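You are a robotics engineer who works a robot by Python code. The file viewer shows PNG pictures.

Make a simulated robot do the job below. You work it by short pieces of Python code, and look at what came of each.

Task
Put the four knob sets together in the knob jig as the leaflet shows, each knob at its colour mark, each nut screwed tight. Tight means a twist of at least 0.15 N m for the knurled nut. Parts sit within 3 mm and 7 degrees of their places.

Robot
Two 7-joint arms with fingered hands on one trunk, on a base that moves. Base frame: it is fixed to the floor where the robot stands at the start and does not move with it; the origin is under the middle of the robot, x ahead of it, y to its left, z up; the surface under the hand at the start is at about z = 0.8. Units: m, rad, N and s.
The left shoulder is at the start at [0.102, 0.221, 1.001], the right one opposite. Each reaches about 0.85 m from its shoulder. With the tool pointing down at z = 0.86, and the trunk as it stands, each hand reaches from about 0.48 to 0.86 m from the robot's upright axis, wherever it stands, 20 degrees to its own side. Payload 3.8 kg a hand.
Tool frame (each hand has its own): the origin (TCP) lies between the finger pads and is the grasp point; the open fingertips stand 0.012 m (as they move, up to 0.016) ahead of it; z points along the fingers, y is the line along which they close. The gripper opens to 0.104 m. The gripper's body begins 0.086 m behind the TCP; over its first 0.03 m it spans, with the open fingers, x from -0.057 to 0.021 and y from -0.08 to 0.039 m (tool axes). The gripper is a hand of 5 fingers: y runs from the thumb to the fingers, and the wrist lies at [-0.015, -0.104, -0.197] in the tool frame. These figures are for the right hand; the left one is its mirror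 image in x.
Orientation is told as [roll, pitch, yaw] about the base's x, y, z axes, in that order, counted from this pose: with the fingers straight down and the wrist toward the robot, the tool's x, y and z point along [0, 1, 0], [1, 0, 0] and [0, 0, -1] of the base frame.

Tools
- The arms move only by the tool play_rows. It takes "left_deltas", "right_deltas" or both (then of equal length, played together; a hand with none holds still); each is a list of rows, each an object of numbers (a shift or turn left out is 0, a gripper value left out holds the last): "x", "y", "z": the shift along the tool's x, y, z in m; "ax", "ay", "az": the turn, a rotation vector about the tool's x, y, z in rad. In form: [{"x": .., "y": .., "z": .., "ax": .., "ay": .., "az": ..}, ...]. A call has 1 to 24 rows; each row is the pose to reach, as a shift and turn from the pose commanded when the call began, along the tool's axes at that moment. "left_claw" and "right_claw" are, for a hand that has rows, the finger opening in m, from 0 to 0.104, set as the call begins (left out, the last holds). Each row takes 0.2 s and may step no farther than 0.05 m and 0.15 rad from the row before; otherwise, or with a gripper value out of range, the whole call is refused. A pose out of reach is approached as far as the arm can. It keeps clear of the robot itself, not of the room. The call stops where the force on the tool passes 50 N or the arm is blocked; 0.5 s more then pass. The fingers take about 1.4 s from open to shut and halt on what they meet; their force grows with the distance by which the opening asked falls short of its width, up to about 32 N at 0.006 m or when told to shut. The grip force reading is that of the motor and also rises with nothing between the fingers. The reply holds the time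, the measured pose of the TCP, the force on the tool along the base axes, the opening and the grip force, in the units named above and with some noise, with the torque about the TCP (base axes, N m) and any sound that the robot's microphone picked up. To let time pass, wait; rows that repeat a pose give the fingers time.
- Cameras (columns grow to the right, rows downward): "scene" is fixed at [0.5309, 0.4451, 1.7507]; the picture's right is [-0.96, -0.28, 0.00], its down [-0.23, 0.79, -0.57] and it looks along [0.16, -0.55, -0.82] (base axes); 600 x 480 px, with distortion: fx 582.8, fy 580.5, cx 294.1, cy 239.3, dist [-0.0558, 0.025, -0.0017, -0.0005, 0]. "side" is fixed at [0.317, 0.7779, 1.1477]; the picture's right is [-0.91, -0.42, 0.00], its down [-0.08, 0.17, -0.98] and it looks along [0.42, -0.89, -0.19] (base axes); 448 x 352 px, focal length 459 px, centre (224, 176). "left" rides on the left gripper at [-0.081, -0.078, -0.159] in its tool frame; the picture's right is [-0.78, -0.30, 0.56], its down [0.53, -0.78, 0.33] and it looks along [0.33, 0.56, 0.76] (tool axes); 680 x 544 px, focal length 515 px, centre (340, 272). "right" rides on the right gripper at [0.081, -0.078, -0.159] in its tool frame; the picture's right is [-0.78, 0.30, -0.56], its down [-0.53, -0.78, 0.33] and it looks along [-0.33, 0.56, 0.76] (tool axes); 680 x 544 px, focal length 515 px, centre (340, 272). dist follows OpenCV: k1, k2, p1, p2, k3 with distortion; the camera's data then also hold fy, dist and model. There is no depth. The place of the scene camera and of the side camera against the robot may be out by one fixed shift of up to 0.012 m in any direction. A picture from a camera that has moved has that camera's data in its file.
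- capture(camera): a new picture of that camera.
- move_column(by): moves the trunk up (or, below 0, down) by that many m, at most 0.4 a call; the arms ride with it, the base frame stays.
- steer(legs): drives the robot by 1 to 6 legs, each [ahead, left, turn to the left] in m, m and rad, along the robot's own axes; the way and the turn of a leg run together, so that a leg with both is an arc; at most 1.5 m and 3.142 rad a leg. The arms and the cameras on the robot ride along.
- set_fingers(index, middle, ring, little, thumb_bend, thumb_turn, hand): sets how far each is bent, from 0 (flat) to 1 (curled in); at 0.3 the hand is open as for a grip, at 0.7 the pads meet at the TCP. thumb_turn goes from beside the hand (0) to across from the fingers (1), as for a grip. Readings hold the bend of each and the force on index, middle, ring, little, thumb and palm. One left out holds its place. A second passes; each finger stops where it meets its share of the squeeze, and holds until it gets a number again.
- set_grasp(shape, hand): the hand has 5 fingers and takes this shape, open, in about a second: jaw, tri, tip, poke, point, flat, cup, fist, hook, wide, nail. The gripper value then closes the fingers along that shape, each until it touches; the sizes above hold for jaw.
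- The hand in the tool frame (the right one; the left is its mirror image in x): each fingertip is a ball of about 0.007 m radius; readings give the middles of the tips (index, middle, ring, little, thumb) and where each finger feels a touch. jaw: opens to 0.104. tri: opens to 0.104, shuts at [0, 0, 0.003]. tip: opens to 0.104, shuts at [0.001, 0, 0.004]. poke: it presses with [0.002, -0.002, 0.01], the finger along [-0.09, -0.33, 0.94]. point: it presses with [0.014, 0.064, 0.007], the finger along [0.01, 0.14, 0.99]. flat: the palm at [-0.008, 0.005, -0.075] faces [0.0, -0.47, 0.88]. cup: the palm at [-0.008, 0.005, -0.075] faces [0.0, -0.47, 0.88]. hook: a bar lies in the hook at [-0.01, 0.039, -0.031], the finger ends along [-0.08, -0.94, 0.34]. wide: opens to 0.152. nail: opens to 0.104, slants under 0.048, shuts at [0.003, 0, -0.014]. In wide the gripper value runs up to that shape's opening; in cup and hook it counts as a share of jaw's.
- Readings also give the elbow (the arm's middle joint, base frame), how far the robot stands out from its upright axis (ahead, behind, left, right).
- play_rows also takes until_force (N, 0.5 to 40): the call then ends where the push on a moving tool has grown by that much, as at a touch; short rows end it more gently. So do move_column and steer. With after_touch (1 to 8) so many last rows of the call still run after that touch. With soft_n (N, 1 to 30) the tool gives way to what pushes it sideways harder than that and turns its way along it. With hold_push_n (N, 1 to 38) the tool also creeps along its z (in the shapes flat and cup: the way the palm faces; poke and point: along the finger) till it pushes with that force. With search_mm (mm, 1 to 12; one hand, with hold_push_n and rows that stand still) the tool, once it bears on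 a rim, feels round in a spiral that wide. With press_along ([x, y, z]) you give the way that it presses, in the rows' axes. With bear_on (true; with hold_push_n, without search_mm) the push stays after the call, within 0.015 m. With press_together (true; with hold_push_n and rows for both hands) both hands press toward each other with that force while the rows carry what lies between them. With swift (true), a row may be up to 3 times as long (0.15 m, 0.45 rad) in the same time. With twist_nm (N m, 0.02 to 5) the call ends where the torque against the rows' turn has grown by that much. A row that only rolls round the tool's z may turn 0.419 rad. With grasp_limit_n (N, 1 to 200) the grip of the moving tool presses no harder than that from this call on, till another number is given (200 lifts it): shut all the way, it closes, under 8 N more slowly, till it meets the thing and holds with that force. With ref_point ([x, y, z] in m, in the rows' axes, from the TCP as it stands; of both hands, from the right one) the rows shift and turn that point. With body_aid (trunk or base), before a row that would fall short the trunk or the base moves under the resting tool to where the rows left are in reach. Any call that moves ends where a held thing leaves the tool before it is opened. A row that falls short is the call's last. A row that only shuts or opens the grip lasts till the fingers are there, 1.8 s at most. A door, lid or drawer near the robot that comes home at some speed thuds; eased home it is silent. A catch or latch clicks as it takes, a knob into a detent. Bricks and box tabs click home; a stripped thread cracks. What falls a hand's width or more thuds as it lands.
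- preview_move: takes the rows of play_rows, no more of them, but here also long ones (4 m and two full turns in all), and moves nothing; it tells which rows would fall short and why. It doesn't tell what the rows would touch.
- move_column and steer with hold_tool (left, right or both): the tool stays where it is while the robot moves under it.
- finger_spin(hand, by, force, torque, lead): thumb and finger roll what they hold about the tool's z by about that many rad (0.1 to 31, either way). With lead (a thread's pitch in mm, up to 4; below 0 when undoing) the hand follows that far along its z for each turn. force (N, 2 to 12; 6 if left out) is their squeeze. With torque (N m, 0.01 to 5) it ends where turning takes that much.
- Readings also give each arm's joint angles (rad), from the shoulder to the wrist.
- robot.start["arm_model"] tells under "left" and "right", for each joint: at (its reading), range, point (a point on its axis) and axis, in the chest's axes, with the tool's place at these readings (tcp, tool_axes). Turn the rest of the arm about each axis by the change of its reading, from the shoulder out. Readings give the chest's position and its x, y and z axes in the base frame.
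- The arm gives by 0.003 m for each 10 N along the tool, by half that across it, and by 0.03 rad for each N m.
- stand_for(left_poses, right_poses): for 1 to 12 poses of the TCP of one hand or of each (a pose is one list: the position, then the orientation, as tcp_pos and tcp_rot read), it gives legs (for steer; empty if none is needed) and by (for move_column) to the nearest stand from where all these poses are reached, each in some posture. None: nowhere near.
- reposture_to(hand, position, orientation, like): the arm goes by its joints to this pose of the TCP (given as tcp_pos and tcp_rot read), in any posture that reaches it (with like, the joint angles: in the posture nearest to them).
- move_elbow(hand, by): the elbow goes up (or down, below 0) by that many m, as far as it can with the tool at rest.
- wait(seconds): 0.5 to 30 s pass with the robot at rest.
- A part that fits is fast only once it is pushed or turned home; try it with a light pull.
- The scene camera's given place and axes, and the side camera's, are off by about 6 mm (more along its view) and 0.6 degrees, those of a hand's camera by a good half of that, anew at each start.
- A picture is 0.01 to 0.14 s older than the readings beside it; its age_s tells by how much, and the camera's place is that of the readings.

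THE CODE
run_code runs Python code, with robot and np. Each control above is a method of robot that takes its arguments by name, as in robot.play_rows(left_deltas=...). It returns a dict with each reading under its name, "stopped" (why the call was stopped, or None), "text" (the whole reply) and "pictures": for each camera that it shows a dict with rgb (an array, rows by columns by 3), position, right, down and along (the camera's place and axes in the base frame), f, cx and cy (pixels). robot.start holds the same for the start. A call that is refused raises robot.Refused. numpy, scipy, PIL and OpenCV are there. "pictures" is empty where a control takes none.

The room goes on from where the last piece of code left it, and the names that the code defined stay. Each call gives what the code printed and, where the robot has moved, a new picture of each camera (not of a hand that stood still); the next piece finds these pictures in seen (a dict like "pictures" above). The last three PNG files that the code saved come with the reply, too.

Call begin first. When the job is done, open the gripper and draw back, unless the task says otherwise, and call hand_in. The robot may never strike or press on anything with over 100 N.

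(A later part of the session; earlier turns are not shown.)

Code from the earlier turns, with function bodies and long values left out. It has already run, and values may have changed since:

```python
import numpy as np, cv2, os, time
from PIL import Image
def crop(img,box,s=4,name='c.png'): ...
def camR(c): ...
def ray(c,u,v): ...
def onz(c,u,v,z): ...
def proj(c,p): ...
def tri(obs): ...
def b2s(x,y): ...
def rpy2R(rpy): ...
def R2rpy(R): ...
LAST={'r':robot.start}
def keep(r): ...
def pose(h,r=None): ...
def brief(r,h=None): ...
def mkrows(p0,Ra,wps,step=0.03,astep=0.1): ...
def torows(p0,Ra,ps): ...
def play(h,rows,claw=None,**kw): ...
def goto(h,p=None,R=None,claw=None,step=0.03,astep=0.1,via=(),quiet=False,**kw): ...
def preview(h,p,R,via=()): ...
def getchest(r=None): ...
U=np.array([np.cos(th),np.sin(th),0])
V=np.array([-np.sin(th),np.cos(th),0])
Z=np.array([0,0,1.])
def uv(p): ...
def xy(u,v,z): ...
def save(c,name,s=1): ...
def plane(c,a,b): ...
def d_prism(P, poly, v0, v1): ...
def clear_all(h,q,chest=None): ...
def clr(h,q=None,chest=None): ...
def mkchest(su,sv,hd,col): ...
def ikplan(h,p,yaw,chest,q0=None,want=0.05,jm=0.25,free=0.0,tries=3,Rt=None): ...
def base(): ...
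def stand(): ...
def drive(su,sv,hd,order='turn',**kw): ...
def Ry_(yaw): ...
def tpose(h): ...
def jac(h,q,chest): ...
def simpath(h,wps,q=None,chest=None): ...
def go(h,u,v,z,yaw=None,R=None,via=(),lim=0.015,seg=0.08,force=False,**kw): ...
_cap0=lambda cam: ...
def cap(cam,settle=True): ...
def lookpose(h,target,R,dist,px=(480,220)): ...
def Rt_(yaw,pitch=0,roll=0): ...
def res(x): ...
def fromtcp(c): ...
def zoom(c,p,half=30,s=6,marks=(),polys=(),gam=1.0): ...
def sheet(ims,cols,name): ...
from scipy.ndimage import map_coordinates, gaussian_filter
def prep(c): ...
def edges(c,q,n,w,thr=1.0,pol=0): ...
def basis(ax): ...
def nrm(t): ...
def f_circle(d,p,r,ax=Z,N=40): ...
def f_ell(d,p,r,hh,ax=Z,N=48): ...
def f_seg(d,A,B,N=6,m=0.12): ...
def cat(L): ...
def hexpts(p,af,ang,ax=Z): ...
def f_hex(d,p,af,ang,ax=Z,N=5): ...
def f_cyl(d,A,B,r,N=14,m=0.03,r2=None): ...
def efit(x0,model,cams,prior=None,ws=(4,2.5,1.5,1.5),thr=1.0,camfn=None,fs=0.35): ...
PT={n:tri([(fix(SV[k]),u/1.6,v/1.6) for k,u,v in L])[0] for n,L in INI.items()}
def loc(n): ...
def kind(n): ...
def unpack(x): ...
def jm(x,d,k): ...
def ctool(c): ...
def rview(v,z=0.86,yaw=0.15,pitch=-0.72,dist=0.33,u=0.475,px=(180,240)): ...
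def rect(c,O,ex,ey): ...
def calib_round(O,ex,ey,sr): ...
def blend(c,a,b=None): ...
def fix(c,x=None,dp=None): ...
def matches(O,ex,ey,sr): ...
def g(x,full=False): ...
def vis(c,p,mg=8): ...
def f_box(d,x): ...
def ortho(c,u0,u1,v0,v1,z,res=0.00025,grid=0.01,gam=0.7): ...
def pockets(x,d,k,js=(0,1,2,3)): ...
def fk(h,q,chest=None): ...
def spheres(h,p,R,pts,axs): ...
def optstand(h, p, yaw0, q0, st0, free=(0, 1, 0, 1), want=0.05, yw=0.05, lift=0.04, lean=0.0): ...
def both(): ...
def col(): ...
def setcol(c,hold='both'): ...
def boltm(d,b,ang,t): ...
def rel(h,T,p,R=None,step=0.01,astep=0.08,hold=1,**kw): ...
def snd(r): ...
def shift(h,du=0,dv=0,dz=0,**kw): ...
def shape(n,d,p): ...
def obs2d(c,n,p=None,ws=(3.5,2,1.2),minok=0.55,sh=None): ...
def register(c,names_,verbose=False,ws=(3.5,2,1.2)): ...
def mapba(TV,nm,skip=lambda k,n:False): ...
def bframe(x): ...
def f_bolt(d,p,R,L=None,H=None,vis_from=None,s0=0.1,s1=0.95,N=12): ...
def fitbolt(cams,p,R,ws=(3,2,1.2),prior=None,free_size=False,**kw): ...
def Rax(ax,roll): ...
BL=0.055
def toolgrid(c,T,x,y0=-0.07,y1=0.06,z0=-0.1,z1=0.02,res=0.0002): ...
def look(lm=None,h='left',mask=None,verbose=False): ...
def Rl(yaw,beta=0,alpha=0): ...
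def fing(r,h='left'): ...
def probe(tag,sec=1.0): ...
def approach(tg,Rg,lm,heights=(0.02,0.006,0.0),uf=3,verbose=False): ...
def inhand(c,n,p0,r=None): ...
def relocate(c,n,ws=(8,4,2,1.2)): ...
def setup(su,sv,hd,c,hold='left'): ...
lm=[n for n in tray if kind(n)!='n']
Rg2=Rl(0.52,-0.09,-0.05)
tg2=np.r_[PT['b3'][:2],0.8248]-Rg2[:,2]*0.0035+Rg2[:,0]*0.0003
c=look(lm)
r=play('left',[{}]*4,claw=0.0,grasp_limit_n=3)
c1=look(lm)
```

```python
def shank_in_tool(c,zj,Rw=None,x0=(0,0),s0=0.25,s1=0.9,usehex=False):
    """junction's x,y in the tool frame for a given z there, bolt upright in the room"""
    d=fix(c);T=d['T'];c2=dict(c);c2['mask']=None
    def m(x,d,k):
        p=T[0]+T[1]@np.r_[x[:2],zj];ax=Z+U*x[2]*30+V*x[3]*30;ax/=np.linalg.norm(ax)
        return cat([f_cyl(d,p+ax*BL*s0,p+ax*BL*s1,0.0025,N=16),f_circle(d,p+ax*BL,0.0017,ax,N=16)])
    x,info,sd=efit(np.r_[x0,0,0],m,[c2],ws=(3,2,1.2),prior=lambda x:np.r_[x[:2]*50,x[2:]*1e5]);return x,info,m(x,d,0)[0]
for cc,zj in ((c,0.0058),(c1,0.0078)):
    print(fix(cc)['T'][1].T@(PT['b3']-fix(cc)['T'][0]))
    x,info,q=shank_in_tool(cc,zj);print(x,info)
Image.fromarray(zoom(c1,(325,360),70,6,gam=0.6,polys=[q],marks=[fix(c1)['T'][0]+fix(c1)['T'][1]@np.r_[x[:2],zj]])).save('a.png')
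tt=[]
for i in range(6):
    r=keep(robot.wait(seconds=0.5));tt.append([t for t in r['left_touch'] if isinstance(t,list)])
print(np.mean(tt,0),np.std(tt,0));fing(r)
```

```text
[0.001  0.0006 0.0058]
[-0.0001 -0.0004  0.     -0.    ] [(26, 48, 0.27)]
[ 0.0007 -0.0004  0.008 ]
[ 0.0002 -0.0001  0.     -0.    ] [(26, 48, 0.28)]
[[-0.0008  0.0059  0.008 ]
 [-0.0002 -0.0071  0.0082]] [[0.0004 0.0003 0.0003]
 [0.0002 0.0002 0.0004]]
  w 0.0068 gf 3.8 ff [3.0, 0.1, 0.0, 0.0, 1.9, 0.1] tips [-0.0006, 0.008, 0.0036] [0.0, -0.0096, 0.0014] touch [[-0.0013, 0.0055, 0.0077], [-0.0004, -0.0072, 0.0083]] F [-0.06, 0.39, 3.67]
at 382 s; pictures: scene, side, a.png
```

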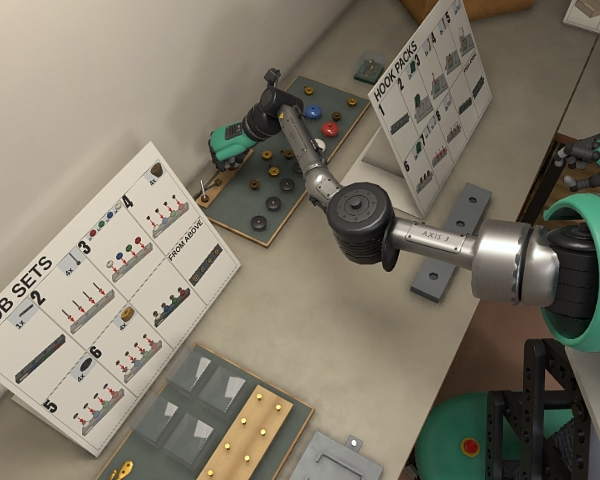

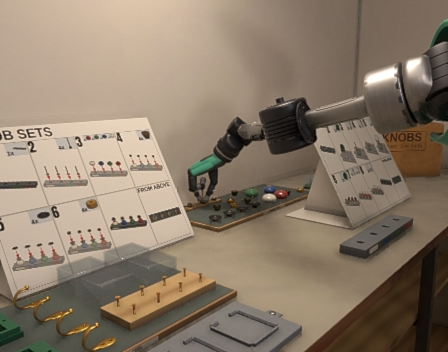

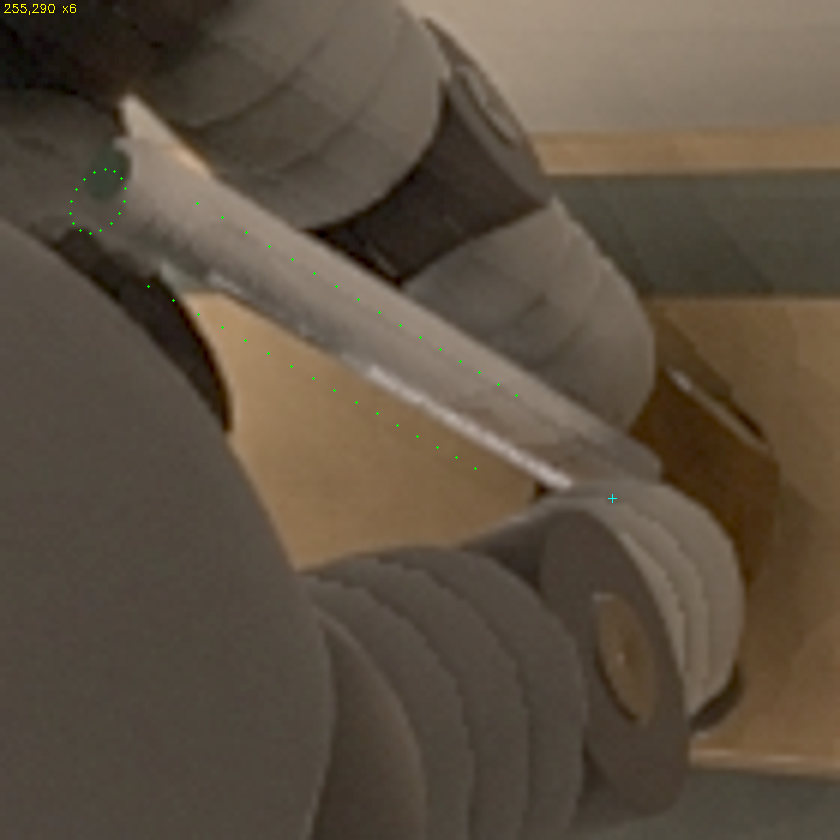

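```python
def shank_in_tool(c,zj,x0=(0,0),s0=0.25,s1=0.9,tilt=300):
    d=fix(c);T=d['T'];c2=dict(c);c2['mask']=None
    def m(x,d,k):
        p=T[0]+T[1]@np.r_[x[:2],zj];ax=Z+U*x[2]*30+V*x[3]*30;ax/=np.linalg.norm(ax)
        return cat([f_cyl(d,p+ax*BL*s0,p+ax*BL*s1,0.0025,N=16),f_circle(d,p+ax*BL,0.0016,ax,N=24)])
    best=None
    for dx in (-0.001,0,0.001):
        for dy in (-0.001,0,0.001):
            x,info,sd=efit(np.r_[x0[0]+dx,x0[1]+dy,0,0],m,[c2],ws=(2,1.2),prior=lambda x:np.r_[x[:2]*20,x[2:]*1e5])
            q,n=m(x,d,0);e,ok=edges(c2,q,n,1.2);sc=(ok&(np.abs(((e-q)*n).sum(1))<0.5)).sum()
            if best is None or sc>best[0]:best=(sc,x,info,q)
    return best
ims=[]
for cc,zj in ((c,0.0058),(c1,0.0078)):
    sc,x,info,q=shank_in_tool(cc,zj,(-0.001,0.0007));print(sc,x,info)
    ims.append(zoom(cc,(325,360),70,5,gam=0.6,polys=[q],marks=[fix(cc)['T'][0]+fix(cc)['T'][1]@np.r_[x[:2],zj]]))
sheet(ims,2,'a.png')
```

```text
37 [-0.0013  0.0004  0.     -0.    ] [(52, 56, 0.36)]
44 [-0.0008  0.0011  0.     -0.    ] [(56, 56, 0.23)]
at 382 s; pictures: a.png
```

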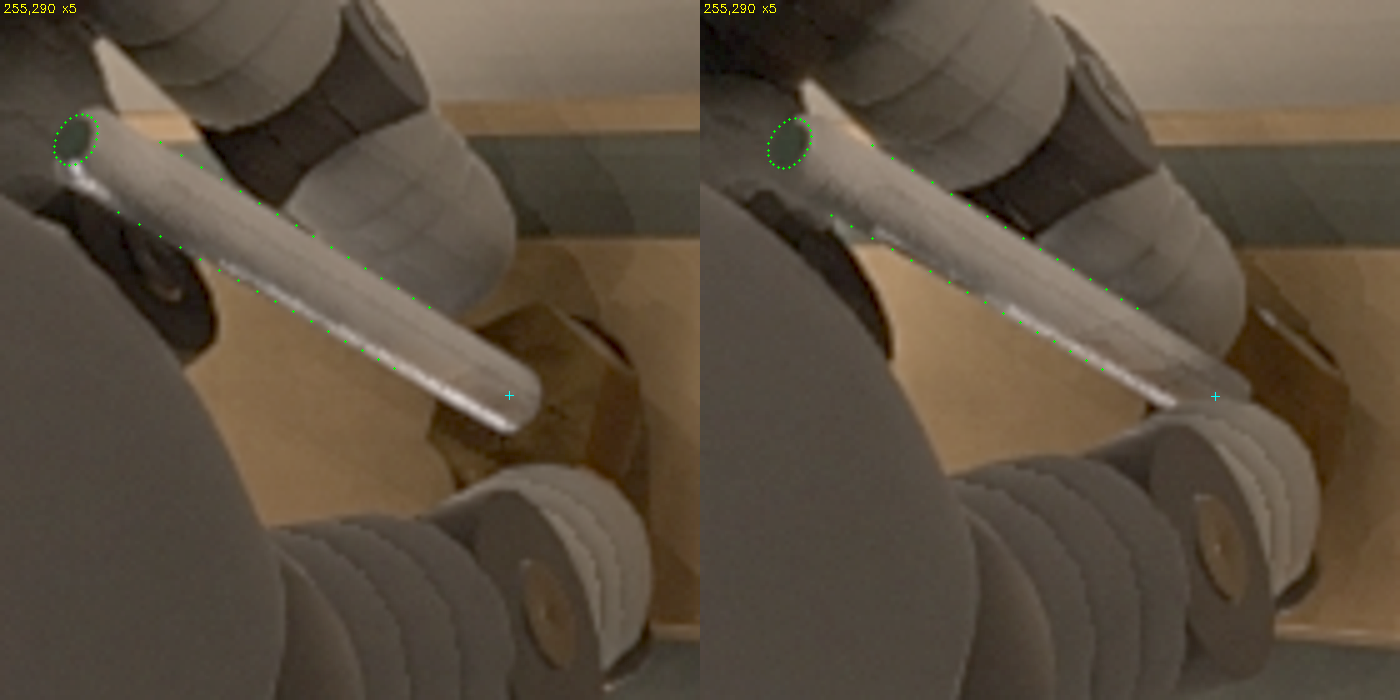

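```python
def touches(n=4,h='left'):
    tt=[];F=[]
    for i in range(n):
        r=keep(robot.wait(seconds=0.5));t=r.get(h+'_touch') or [None]*5;F.append(r[h+'_mean force'])
        tt.append([(k if isinstance(k,list) else [np.nan]*3) for k in (t[0],t[4])])
    m=np.nanmean(tt,0) if not np.isnan(tt).all() else np.full((2,3),np.nan)
    print('  touch',np.round(m*1000,1).tolist(),'ff',r[h+'_finger forces'][0],r[h+'_finger forces'][4],'w',r[h+'_width'],'tips',np.round(np.array(r[h+'_fingertips'])[[0,4]]*1000,1).tolist(),'F',np.round(np.mean(F,0),2),'z',r[h+'_tcp_pos'][2]);return m,np.mean(F,0)
cs=[]
for i in range(3):
    r=play('left',[dict(z=-0.001,x=-0.0002)]*2);m,F=touches();cs.append(look())
    if abs(m[0,0]+m[1,0]+0.001)/2>0.0012:break
sheet([zoom(k,(335,365),55,4,gam=0.6) for k in cs],3,'a.png')
```

```text
touch [[-0.7, 5.9, 7.8], [0.2, -5.8, 8.1]] ff 2.5 1.8 w 0.0068 tips [[-1.7, 7.1, 2.8], [0.0, -9.6, 1.4]] F [-0.09 -0.02  2.8 ] z 0.8318
  touch [[-1.1, 4.0, 5.1], [-0.1, -6.1, 7.4]] ff 1.8 1.8 w 0.0073 tips [[-1.7, 7.1, 2.8], [0.0, -9.6, 1.4]] F [-0.22  0.8   1.35] z 0.8327
  touch [[-1.1, 3.9, 4.9], [0.1, -5.8, 6.6]] ff 1.6 1.7 w 0.0073 tips [[-1.7, 7.1, 2.8], [0.0, -9.6, 1.4]] F [-0.28  0.66  1.16] z 0.8327
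at 391 s; pictures: scene, side, a.png
```

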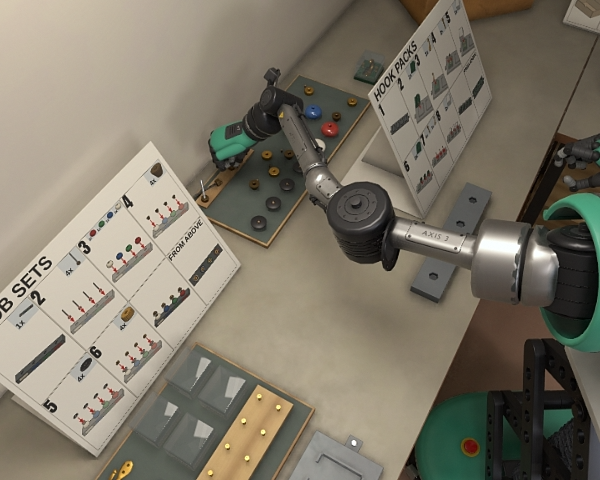

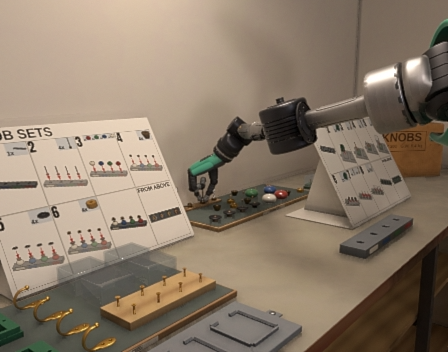

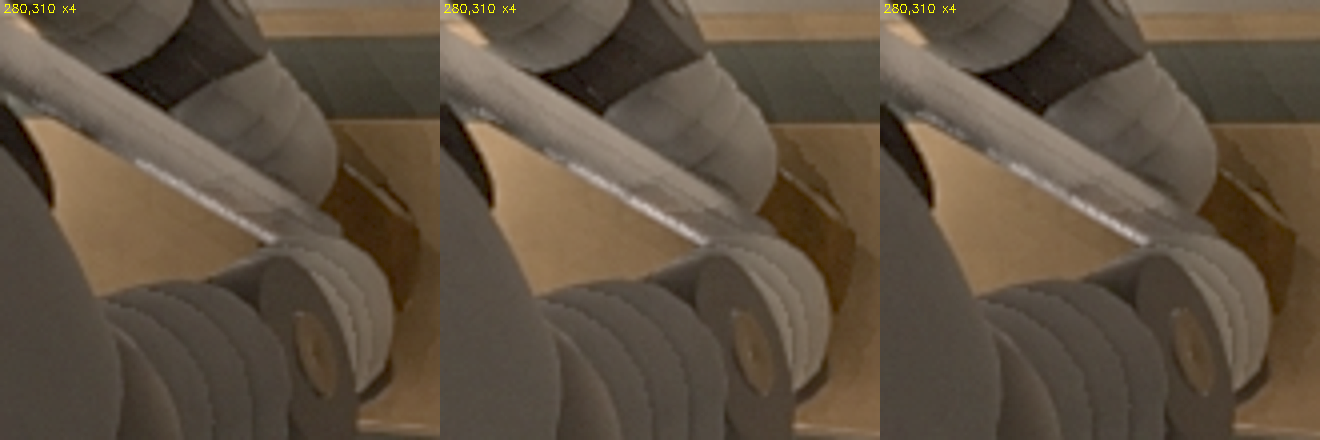

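```python
cs=[]
for i in range(4):
    r=play('left',[dict(z=-0.0012)]*2);m,F=touches(2);cs.append(look())
    if np.isnan(m).any() or abs(m[0,0]+m[1,0]+0.001)/2>0.0013:break
sheet([zoom(k,(335,365),70,3,gam=0.6) for k in cs],2,'a.png')
```

```text
touch [[-2.4, 2.4, 4.3], [-1.0, -2.4, 3.2]] ff 1.8 1.8 w 0.0047 tips [[-0.5, 7.9, 4.3], [-0.4, -7.5, 1.8]] F [ 0.12 -0.03  0.17] z 0.8337
  touch [[-1.4, 3.3, 4.1], [-2.1, -1.7, 3.1]] ff 1.6 1.8 w 0.0047 tips [[-0.5, 7.9, 4.3], [-0.4, -7.5, 1.8]] F [ 0.15 -0.1  -0.22] z 0.8353
  touch [[-2.1, 1.6, 3.9], [-1.0, -2.0, 3.1]] ff 2.2 2.2 w 0.0024 tips [[-2.7, 6.9, 5.0], [-0.7, -8.3, 2.8]] F [-0.03  0.   -0.22] z 0.8368
  touch [[-1.9, 2.1, 4.1], [-2.6, -3.0, 2.7]] ff 2.0 2.1 w 0.0024 tips [[-2.7, 6.9, 5.0], [-0.7, -8.3, 2.8]] F [-0.16 -0.03 -0.03] z 0.8376
at 399 s; pictures: scene, left, side, a.png
```

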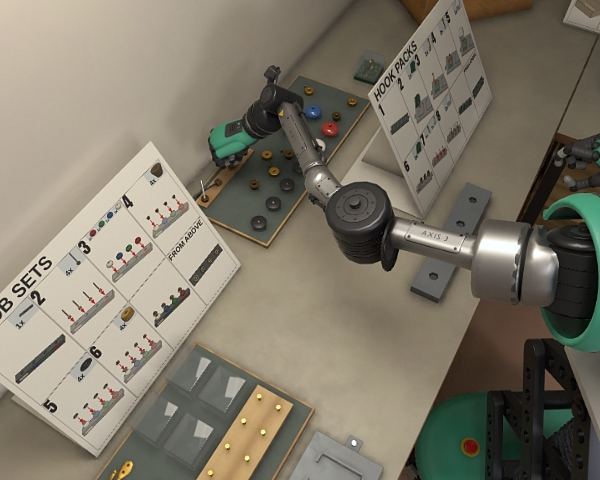

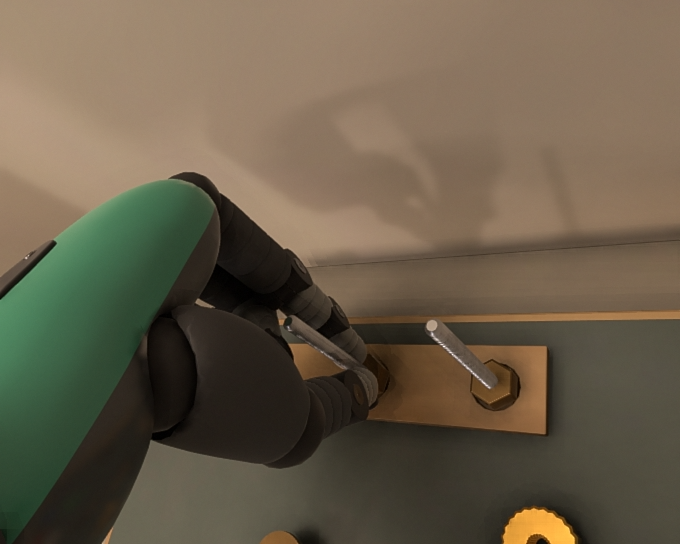

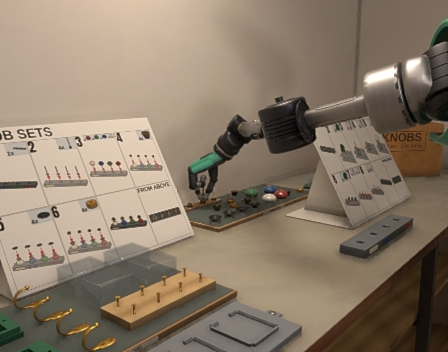

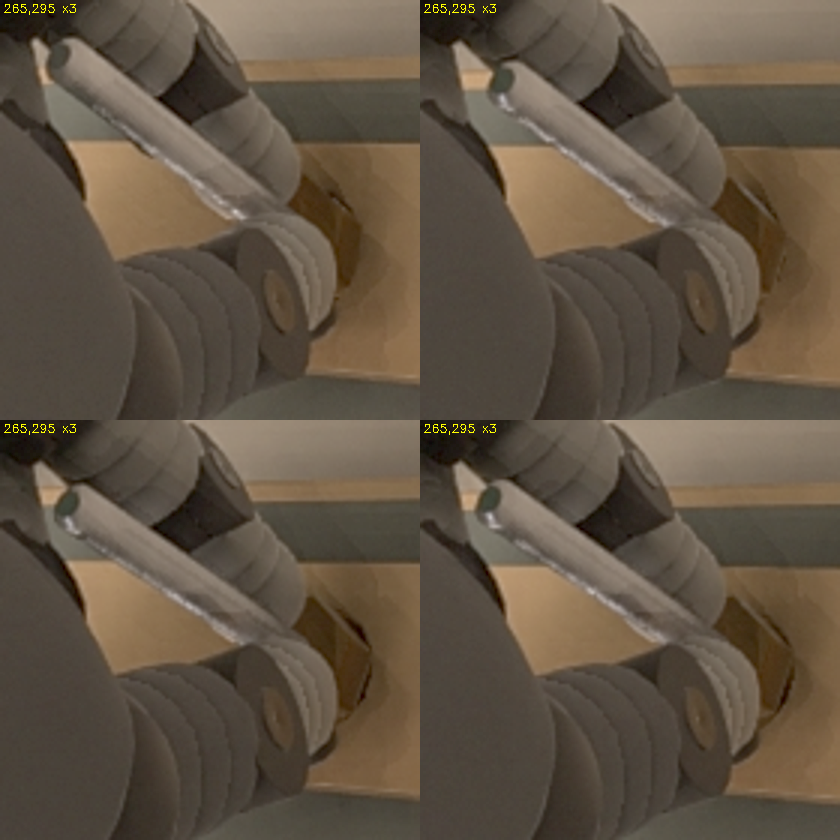

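```python
r=play('left',[{}]*2,grasp_limit_n=2)
cs=[]
for i in range(3):
    m,F=touches(6);cs.append(look())
r=play('left',[dict(z=-0.001)]*2);m,F=touches(4);cs.append(look())
sheet([zoom(k,(335,365),70,4,gam=0.6) for k in cs],2,'a.png')
```

```text
touch [[-2.2, 1.8, 3.9], [-2.1, -2.8, 3.0]] ff 1.6 1.5 w 0.0034 tips [[-1.3, 7.1, 3.4], [-0.3, -8.5, 3.4]] F [ 0.12  0.07 -0.12] z 0.8376
  touch [[-2.1, 2.2, 3.8], [-2.0, -2.0, 3.1]] ff 1.6 1.5 w 0.0034 tips [[-1.3, 7.1, 3.4], [-0.3, -8.5, 3.4]] F [-0.03 -0.21 -0.44] z 0.8376
  touch [[-2.0, 1.9, 4.0], [-1.8, -1.9, 2.8]] ff 1.7 1.6 w 0.0034 tips [[-1.3, 7.1, 3.4], [-0.3, -8.5, 3.4]] F [-0.    0.08  0.02] z 0.8376
  touch [[-1.7, 2.0, 4.0], [-2.2, -1.7, 4.2]] ff 1.8 1.7 w 0.0006 tips [[-0.3, 6.5, 4.6], [0.3, -7.8, 2.7]] F [ 0.08  0.06 -0.33] z 0.8381
at 414 s; pictures: scene, side, a.png
```

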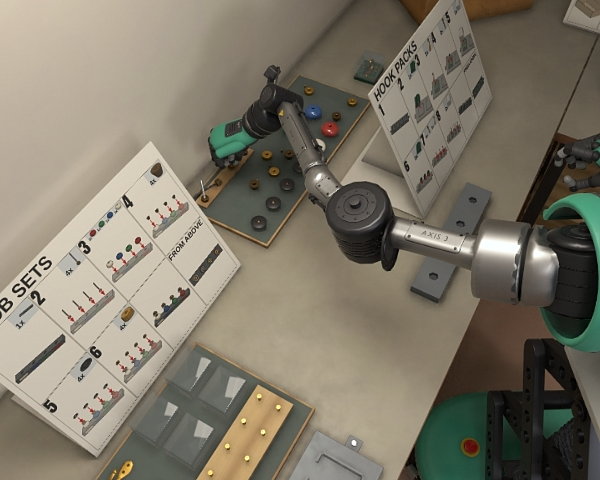

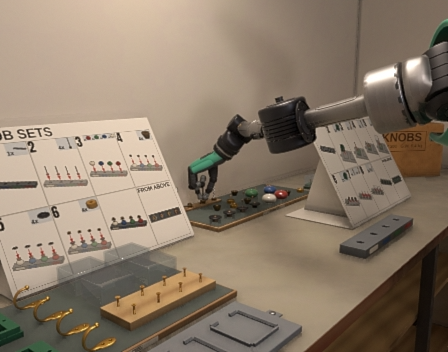

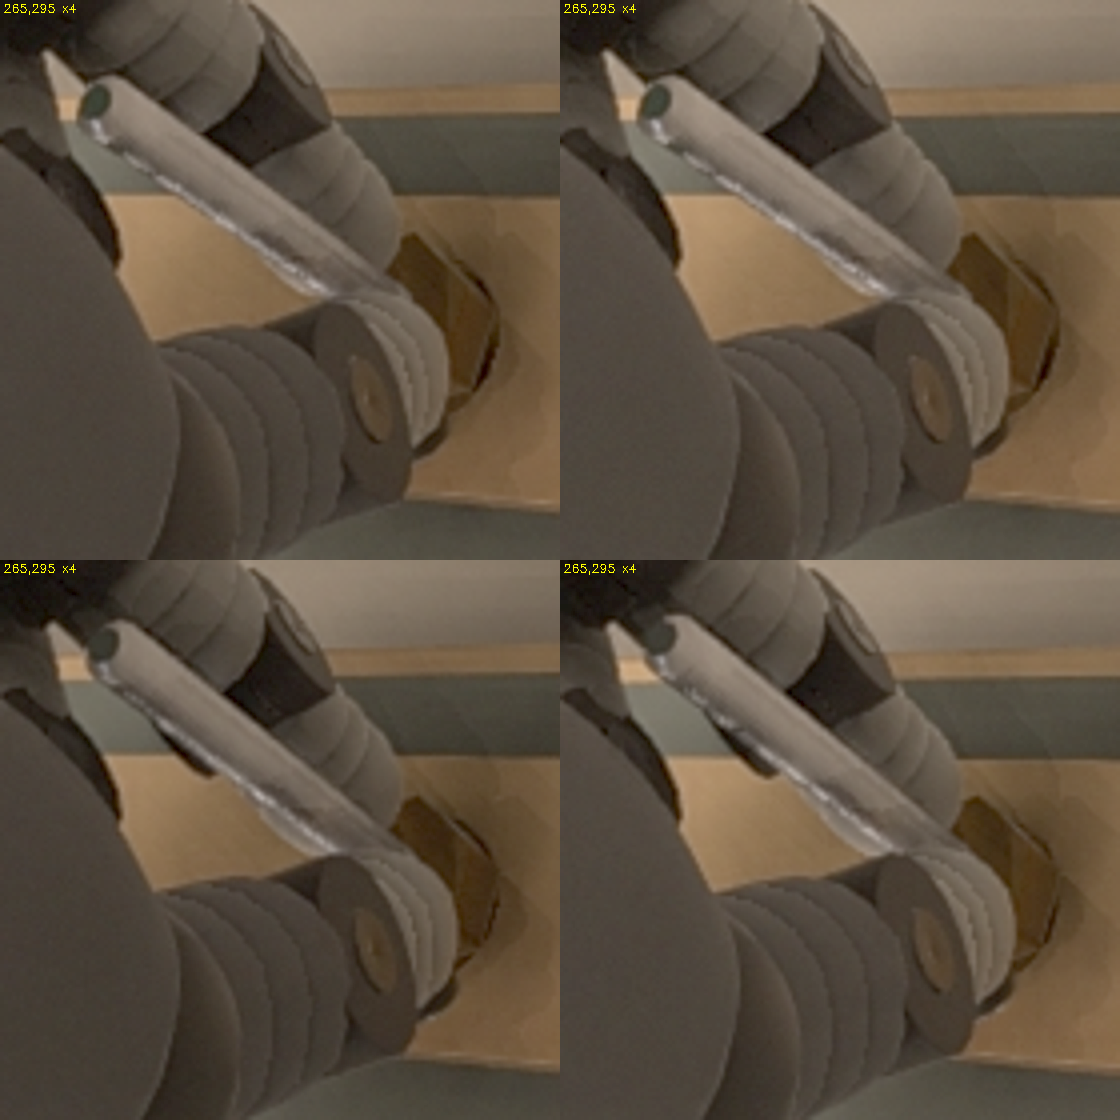

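```python
r=play('left',[dict(z=0.0005*i) for i in range(1,9)],until_force=1.0);fing(r)
r=play('left',[{}]*3,claw=0.010);fing(r)
c=look(lm,verbose=True);T=fix(c)['T'];bt=T[1].T@(PT['b3']-T[0]);print('map junction in tool',bt,r['left_tcp_pos'])
sc,x,info,q=shank_in_tool(c,bt[2],(-0.0005,0.0007));print(sc,x,info)
Image.fromarray(zoom(c,(325,360),70,5,gam=0.6,polys=[q],marks=[T[0]+T[1]@np.r_[x[:2],bt[2]]])).save('a.png')
```

```text
w 0.0001 gf 1.9 ff [2.1, 0.1, 0.0, 0.1, 2.2, 0.0] tips [-0.0003, 0.0065, 0.0046] [0.0003, -0.0078, 0.0027] touch [[-0.0023, 0.0011, 0.0048], [-0.0022, -0.003, 0.004]] F [-0.4, -0.1, 0.2] 
  w 0.0105 gf 0.1 ff [0.1, 0.1, 0.0, 0.0, 0.1, 0.0] tips [-0.0012, 0.011, 0.0038] [0.0013, -0.0119, 0.0029] touch [] F [-0.05, 0.07, 0.17] 
reg ['b3', 'b4'] [-0.6  0.6  0.3  0.1 -0.  -0.3] [1.2 0.2]
map junction in tool [0.0013 0.0004 0.0122] [0.9007, -0.3251, 0.8349]
35 [ 0.0005 -0.0004 -0.      0.    ] [(36, 56, 0.15)]
at 418 s; pictures: scene, left, side, a.png
```

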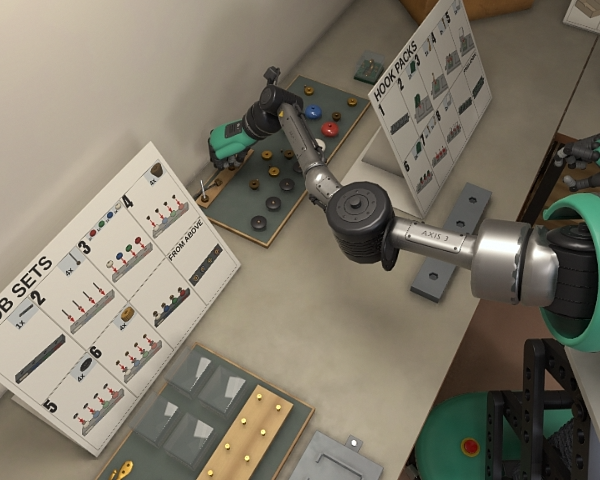

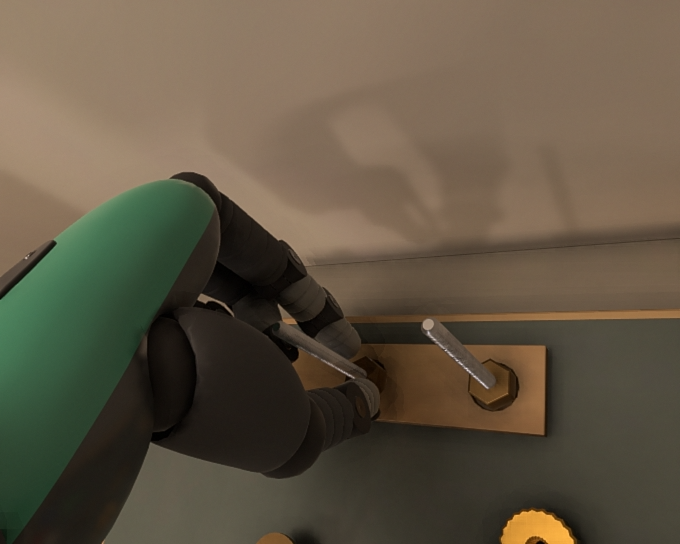

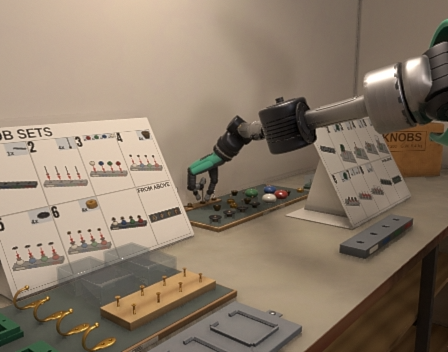

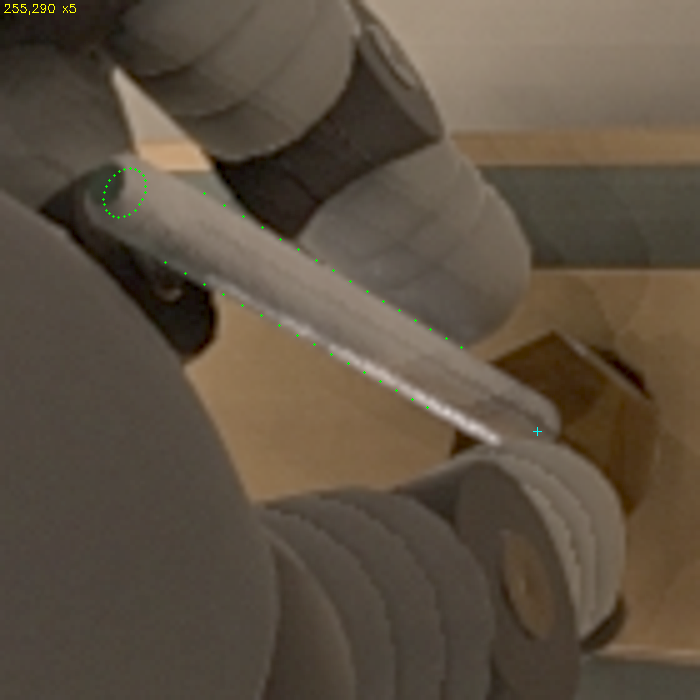

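```python
def gscore(c,q,n,capv=6):
    lab=prep(c);a=np.stack([map_coordinates(lab[k],[q[:,1]+n[:,1]*0.6-0.5,q[:,0]+n[:,0]*0.6-0.5],order=1)-map_coordinates(lab[k],[q[:,1]-n[:,1]*0.6-0.5,q[:,0]-n[:,0]*0.6-0.5],order=1) for k in range(3)])
    return np.minimum(np.sqrt((a**2).sum(0)),capv).mean()
def shank_in_tool(c,zj,ang=0.0,rng=0.003):
    d=fix(c);T=d['T'];c2=dict(c);c2['mask']=None;prep(c2)
    def m(x,d,k):
        p=T[0]+T[1]@np.r_[x[:2],zj]
        return cat([f_cyl(d,p+Z*BL*0.25,p+Z*BL*0.9,0.0025,N=12),f_circle(d,p+Z*BL,0.0015,N=20),f_hex(d,p,0.014,ang,N=4)])
    g=np.arange(-rng,rng+1e-6,0.00025);sc=np.array([[gscore(c2,*m((a,b),d,0)) for b in g] for a in g]);i,j=np.unravel_index(sc.argmax(),sc.shape)
    x,info,sd=efit([g[i],g[j]],m,[c2],ws=(1.0,));return x,info,m(x,d,0)[0]
def rod_offset(c,n):
    T=fix(c)['T'];zj=(T[1].T@(PT[n]-T[0]))[2];x,info,q=shank_in_tool(c,zj);up=T[1].T@Z
    at=np.r_[x,zj]+up*(0.0035-zj)/up[2];print('  rod at pinch level',np.round(at*1000,2),'zj',round(zj*1000,1),info);return at,q
lm2=[n for n in lm if n!='b3']+['n2']
ims=[]
for i in range(4):
    c=look(lm2);at,q=rod_offset(c,'b3');ims.append(zoom(c,(325,360),70,4,gam=0.6,polys=[q]))
    if abs(at[0]+0.0004)<0.0003:break
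    r=play('left',[dict(x=float(at[0]+0.0004),y=float(at[1])*0.5)]*3)
sheet(ims,2,'a.png')
```

```text
rod at pinch level [0.57 1.08 3.5 ] zj 11.8 [(51, 68, 0.23)]
  rod at pinch level [-0.51 -0.23  3.5 ] zj 11.2 [(50, 68, 0.22)]
at 420 s; pictures: scene, side, a.png
```

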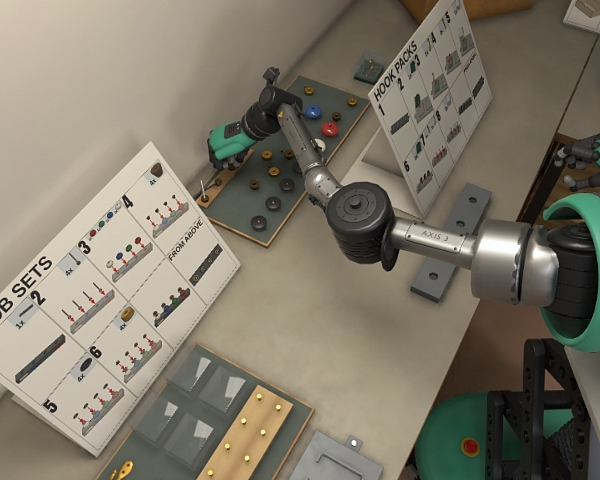

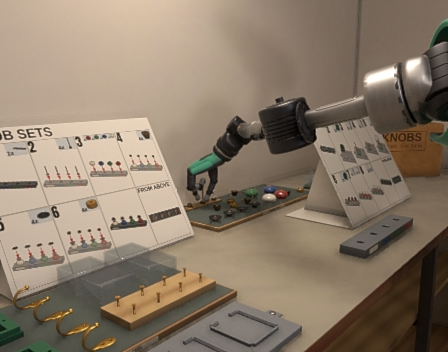

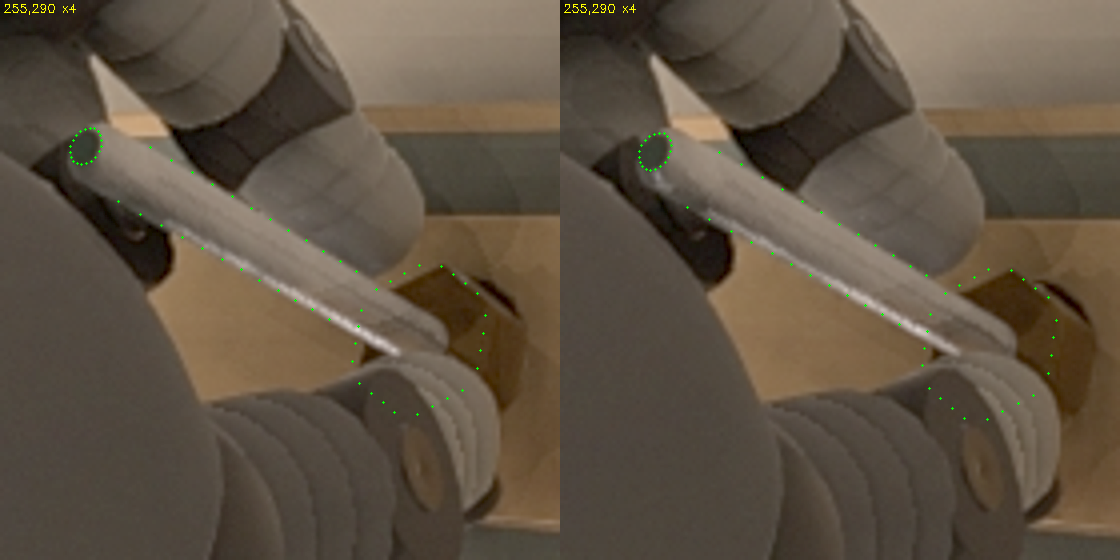

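```python
r=play('left',[{}]*3,claw=0.006);fing(r)
r=play('left',[{}]*4,claw=0.0,grasp_limit_n=2);fing(r)
cs=[look(lm2)];touches(6);cs.append(look(lm2))
sheet([zoom(k,(335,365),70,4,gam=0.6) for k in cs],2,'a.png')
```

```text
w 0.0104 gf 1.6 ff [0.2, 0.0, 0.1, 0.0, 0.2, 0.0] tips [-0.0009, 0.0094, 0.003] [0.0002, -0.0085, 0.0025] touch [] F [-0.1, 0.08, 0.04] 
  w 0.0104 gf 1.9 ff [0.2, 0.0, 0.0, 0.0, 0.2, 0.0] tips [-0.0009, 0.0094, 0.003] [0.0002, -0.0085, 0.0025] touch [] F [-0.45, 0.19, -0.06] 
  touch [[nan, nan, nan], [nan, nan, nan]] ff 0.2 0.2 w 0.0104 tips [[-0.9, 9.4, 3.0], [0.2, -8.5, 2.5]] F [0.13 0.05 0.07] z 0.8338
at 426 s; pictures: scene, side, a.png
```

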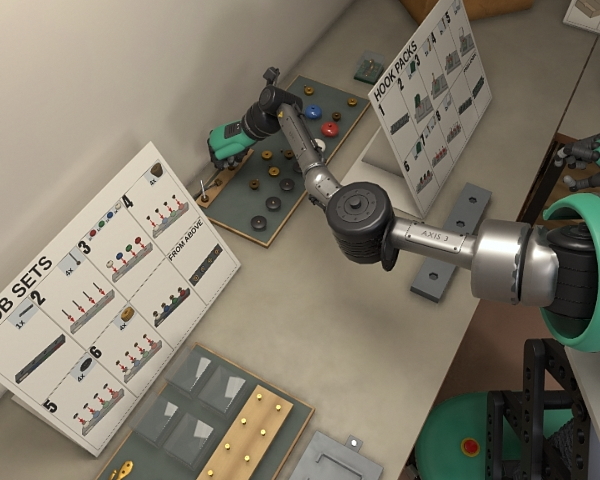

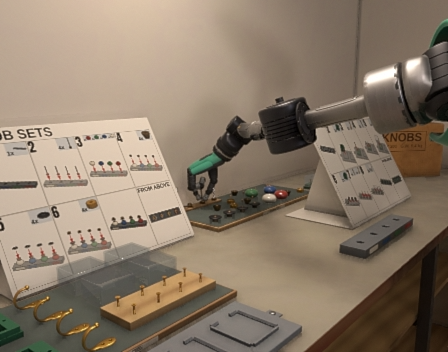

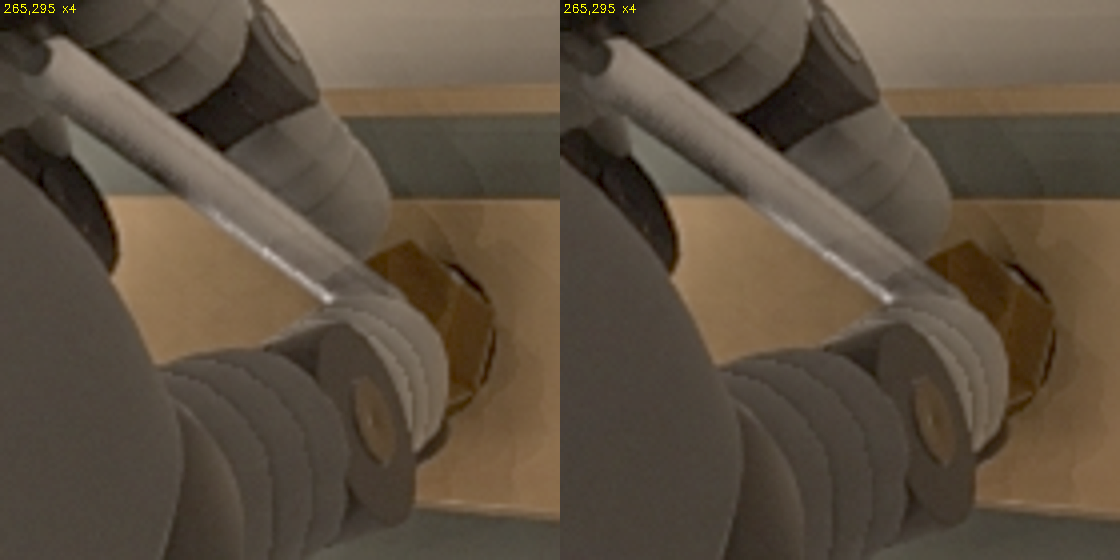

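```python
r=play('left',[{}]*4,claw=0.0,grasp_limit_n=3);fing(r)
cs=[look(lm2)];touches(6);cs.append(look(lm2))
sheet([zoom(k,(335,365),70,4,gam=0.6) for k in cs],2,'a.png')
```

```text
w 0.0082 gf 3.1 ff [1.1, 0.0, 0.0, 0.0, 1.1, 0.0] tips [-0.0013, 0.0087, 0.0032] [0.0001, -0.0074, 0.0022] touch [[-0.0003, 0.0032, 0.0026], [-0.001, -0.0012, 0.003]] F [0.09, 0.23, 0.1] 
  touch [[-0.7, 2.9, 3.0], [-1.3, -1.8, 3.0]] ff 1.2 1.4 w 0.0064 tips [[-1.3, 8.7, 3.2], [0.1, -7.4, 2.2]] F [-0.15 -0.    0.19] z 0.834
at 432 s; pictures: scene, left, side, a.png
```

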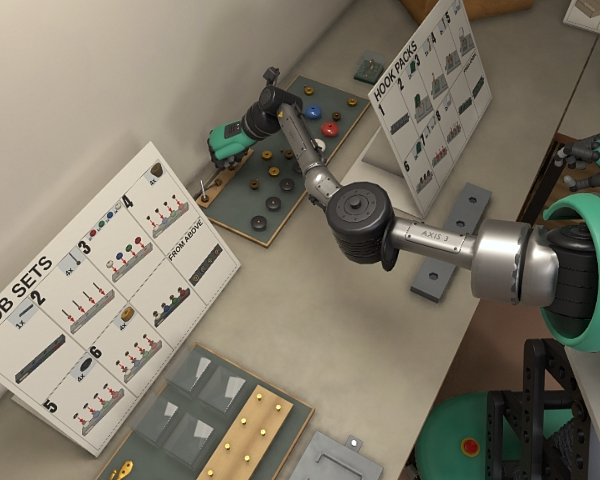

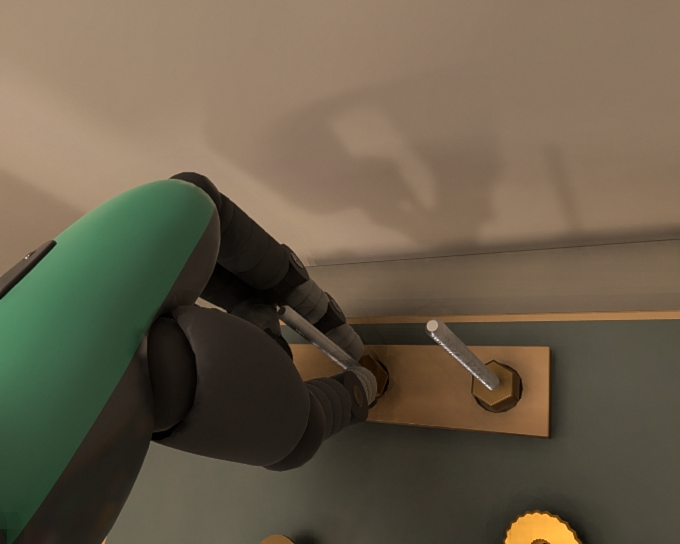

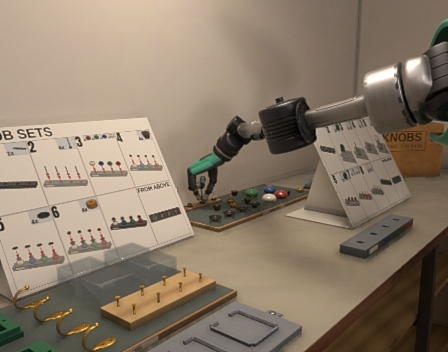

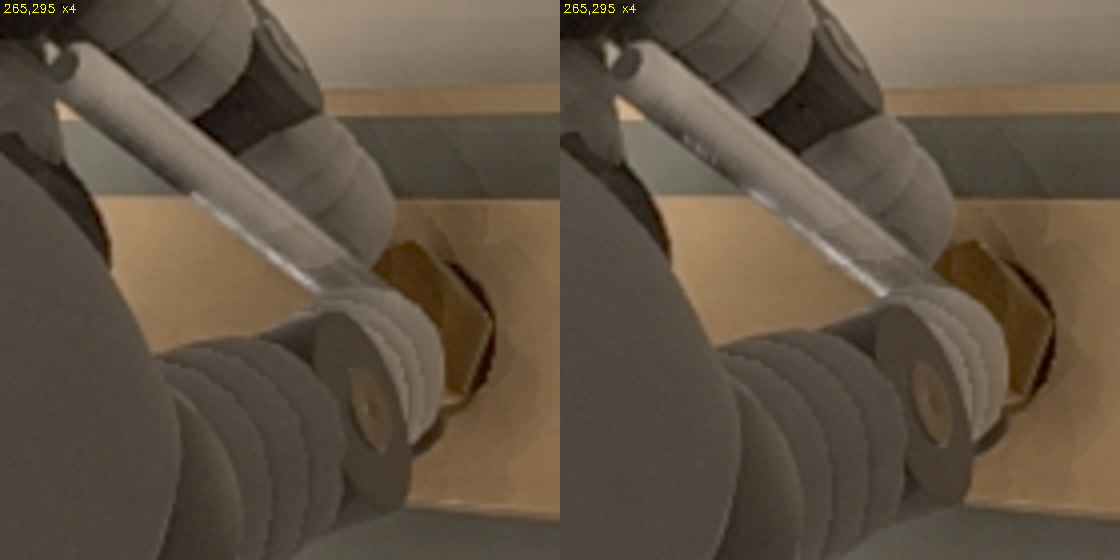

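```python
r=play('left',[{}]*3,grasp_limit_n=3.4);touches(4);cs=[look(lm2)]
r=shift('left',dz=0.003,step=0.001);touches(4);cs.append(look(lm2))
m,F=touches(4);cs.append(look(lm2))
sheet([zoom(k,(335,365),70,3,gam=0.6) for k in cs],3,'a.png')
```

```text
touch [[-1.1, 2.8, 3.0], [-1.0, -1.2, 3.1]] ff 1.6 1.8 w 0.0076 tips [[-1.3, 8.7, 3.2], [0.1, -7.4, 2.2]] F [-0.16  0.29  0.04] z 0.8339
  touch [[-1.0, 2.8, 3.3], [-0.8, -1.0, 3.2]] ff 1.9 1.9 w 0.0077 tips [[-1.3, 8.7, 3.2], [0.1, -7.4, 2.2]] F [ 0.05  0.09 -0.19] z 0.8376
  touch [[-1.0, 3.0, 3.1], [-1.4, -1.0, 3.2]] ff 1.8 1.8 w 0.0077 tips [[-1.3, 8.7, 3.2], [0.1, -7.4, 2.2]] F [-0.05  0.07 -0.06] z 0.8376
at 441 s; pictures: scene, side, a.png
```

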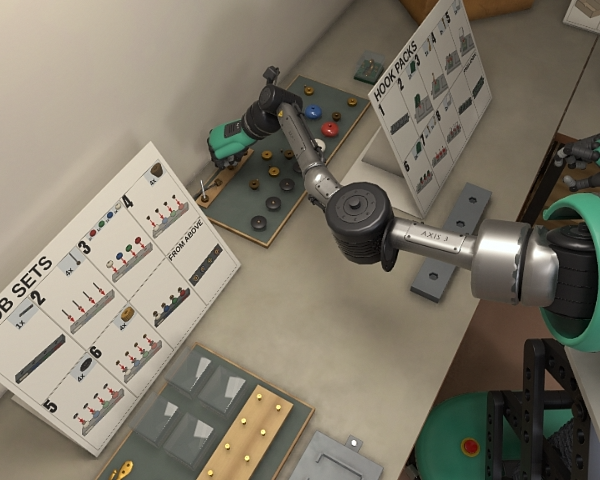

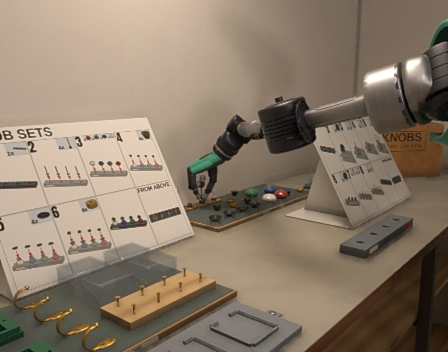

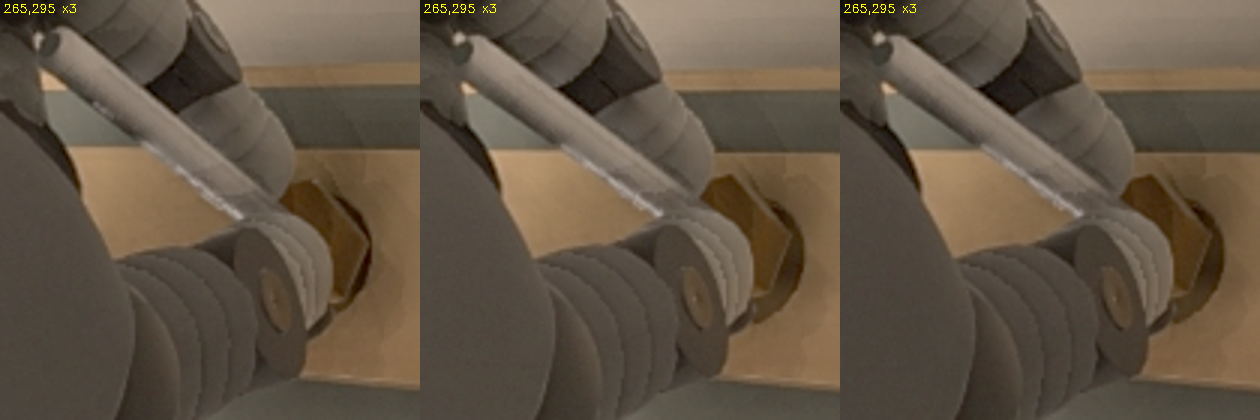

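```python
r=shift('left',dz=0.04,step=0.008)
go('left',0.72,-0.02,0.885,R=Rl(-0.6,-0.09,-0.05),via=[(0.90,-0.06,0.885,Rl(0.35,-0.09,-0.05)),(0.84,-0.02,0.885,Rl(-0.1,-0.09,-0.05))],lim=0.008);touches(2)
setup(0.078,0.08,-1.03,0.18);touches(2)
p,R=rview(-0.245,0.845,0.15,-0.72,0.30,px=(170,230));go('right',*p,R=R)
go('left',0.4735,-0.2605,0.865,R=Rl(-1.57,-0.09,-0.05),via=[(0.55,-0.05,0.89,Rl(-1.3,-0.09,-0.05)),(0.475,-0.14,0.88,Rl(-1.57,-0.09,-0.05))]);touches(2)
a,b=both()
sheet([zoom(a,(345,365),80,4,gam=0.6),zoom(b,fix(a)['T'][0],80,4,gam=0.6)],2,'a.png')
```

```text
left at [ 0.7195 -0.0196  0.8847] -0.596 {'hook': (0.136, 'idx'), 'knob': (0.112, 'lit'), 'wall': (0.234, 'lit'), 'table': (0.19, 'wrist')} q [0.733, 2.227, -1.222, 2.135, 1.138, -0.251, 1.005]
  touch [[-1.6, 4.4, 2.8], [0.2, -1.2, 3.3]] ff 1.9 1.9 w 0.0057 tips [[-1.3, 8.7, 3.2], [0.0, -7.2, 3.1]] F [-0.23  0.04  0.04] z 0.8847
stand [ 0.0799  0.0803 -1.0279] None [0.451, 0.365, 0.57, 0.497] None
col 0.18 None
  touch [[-0.8, 4.3, 3.4], [-0.1, -0.6, 2.4]] ff 2.0 1.9 w 0.0059 tips [[-1.3, 8.7, 3.2], [0.0, -7.2, 3.1]] F [-0.05 -0.24 -0.26] z 0.8843
right at [ 0.3697 -0.3333  0.8738] 0.149 {'hook': (0.168, 'tip'), 'knob': (0.588, 'tip'), 'wall': (0.622, 'tip'), 'table': (0.059, 'wrist')} q [0.621, 0.583, -0.911, 1.569, 2.009, -0.482, -1.3]
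left at [ 0.4741 -0.2587  0.8644] -1.568 {'hook': (0.056, 'lit'), 'knob': (0.277, 'elbow'), 'wall': (0.404, 'elbow'), 'table': (0.162, 'elbow')} q [0.653, 0.955, -0.815, 1.897, 0.984, -0.908, 0.234]
  touch [[-1.2, 3.8, 2.9], [-1.1, -0.4, 3.3]] ff 2.0 2.0 w 0.0061 tips [[-1.3, 8.7, 3.2], [-0.6, -7.3, 2.4]] F [-0.04 -0.2  -0.1 ] z 0.864
at 464 s; pictures: scene, right, left, side, a.png
```

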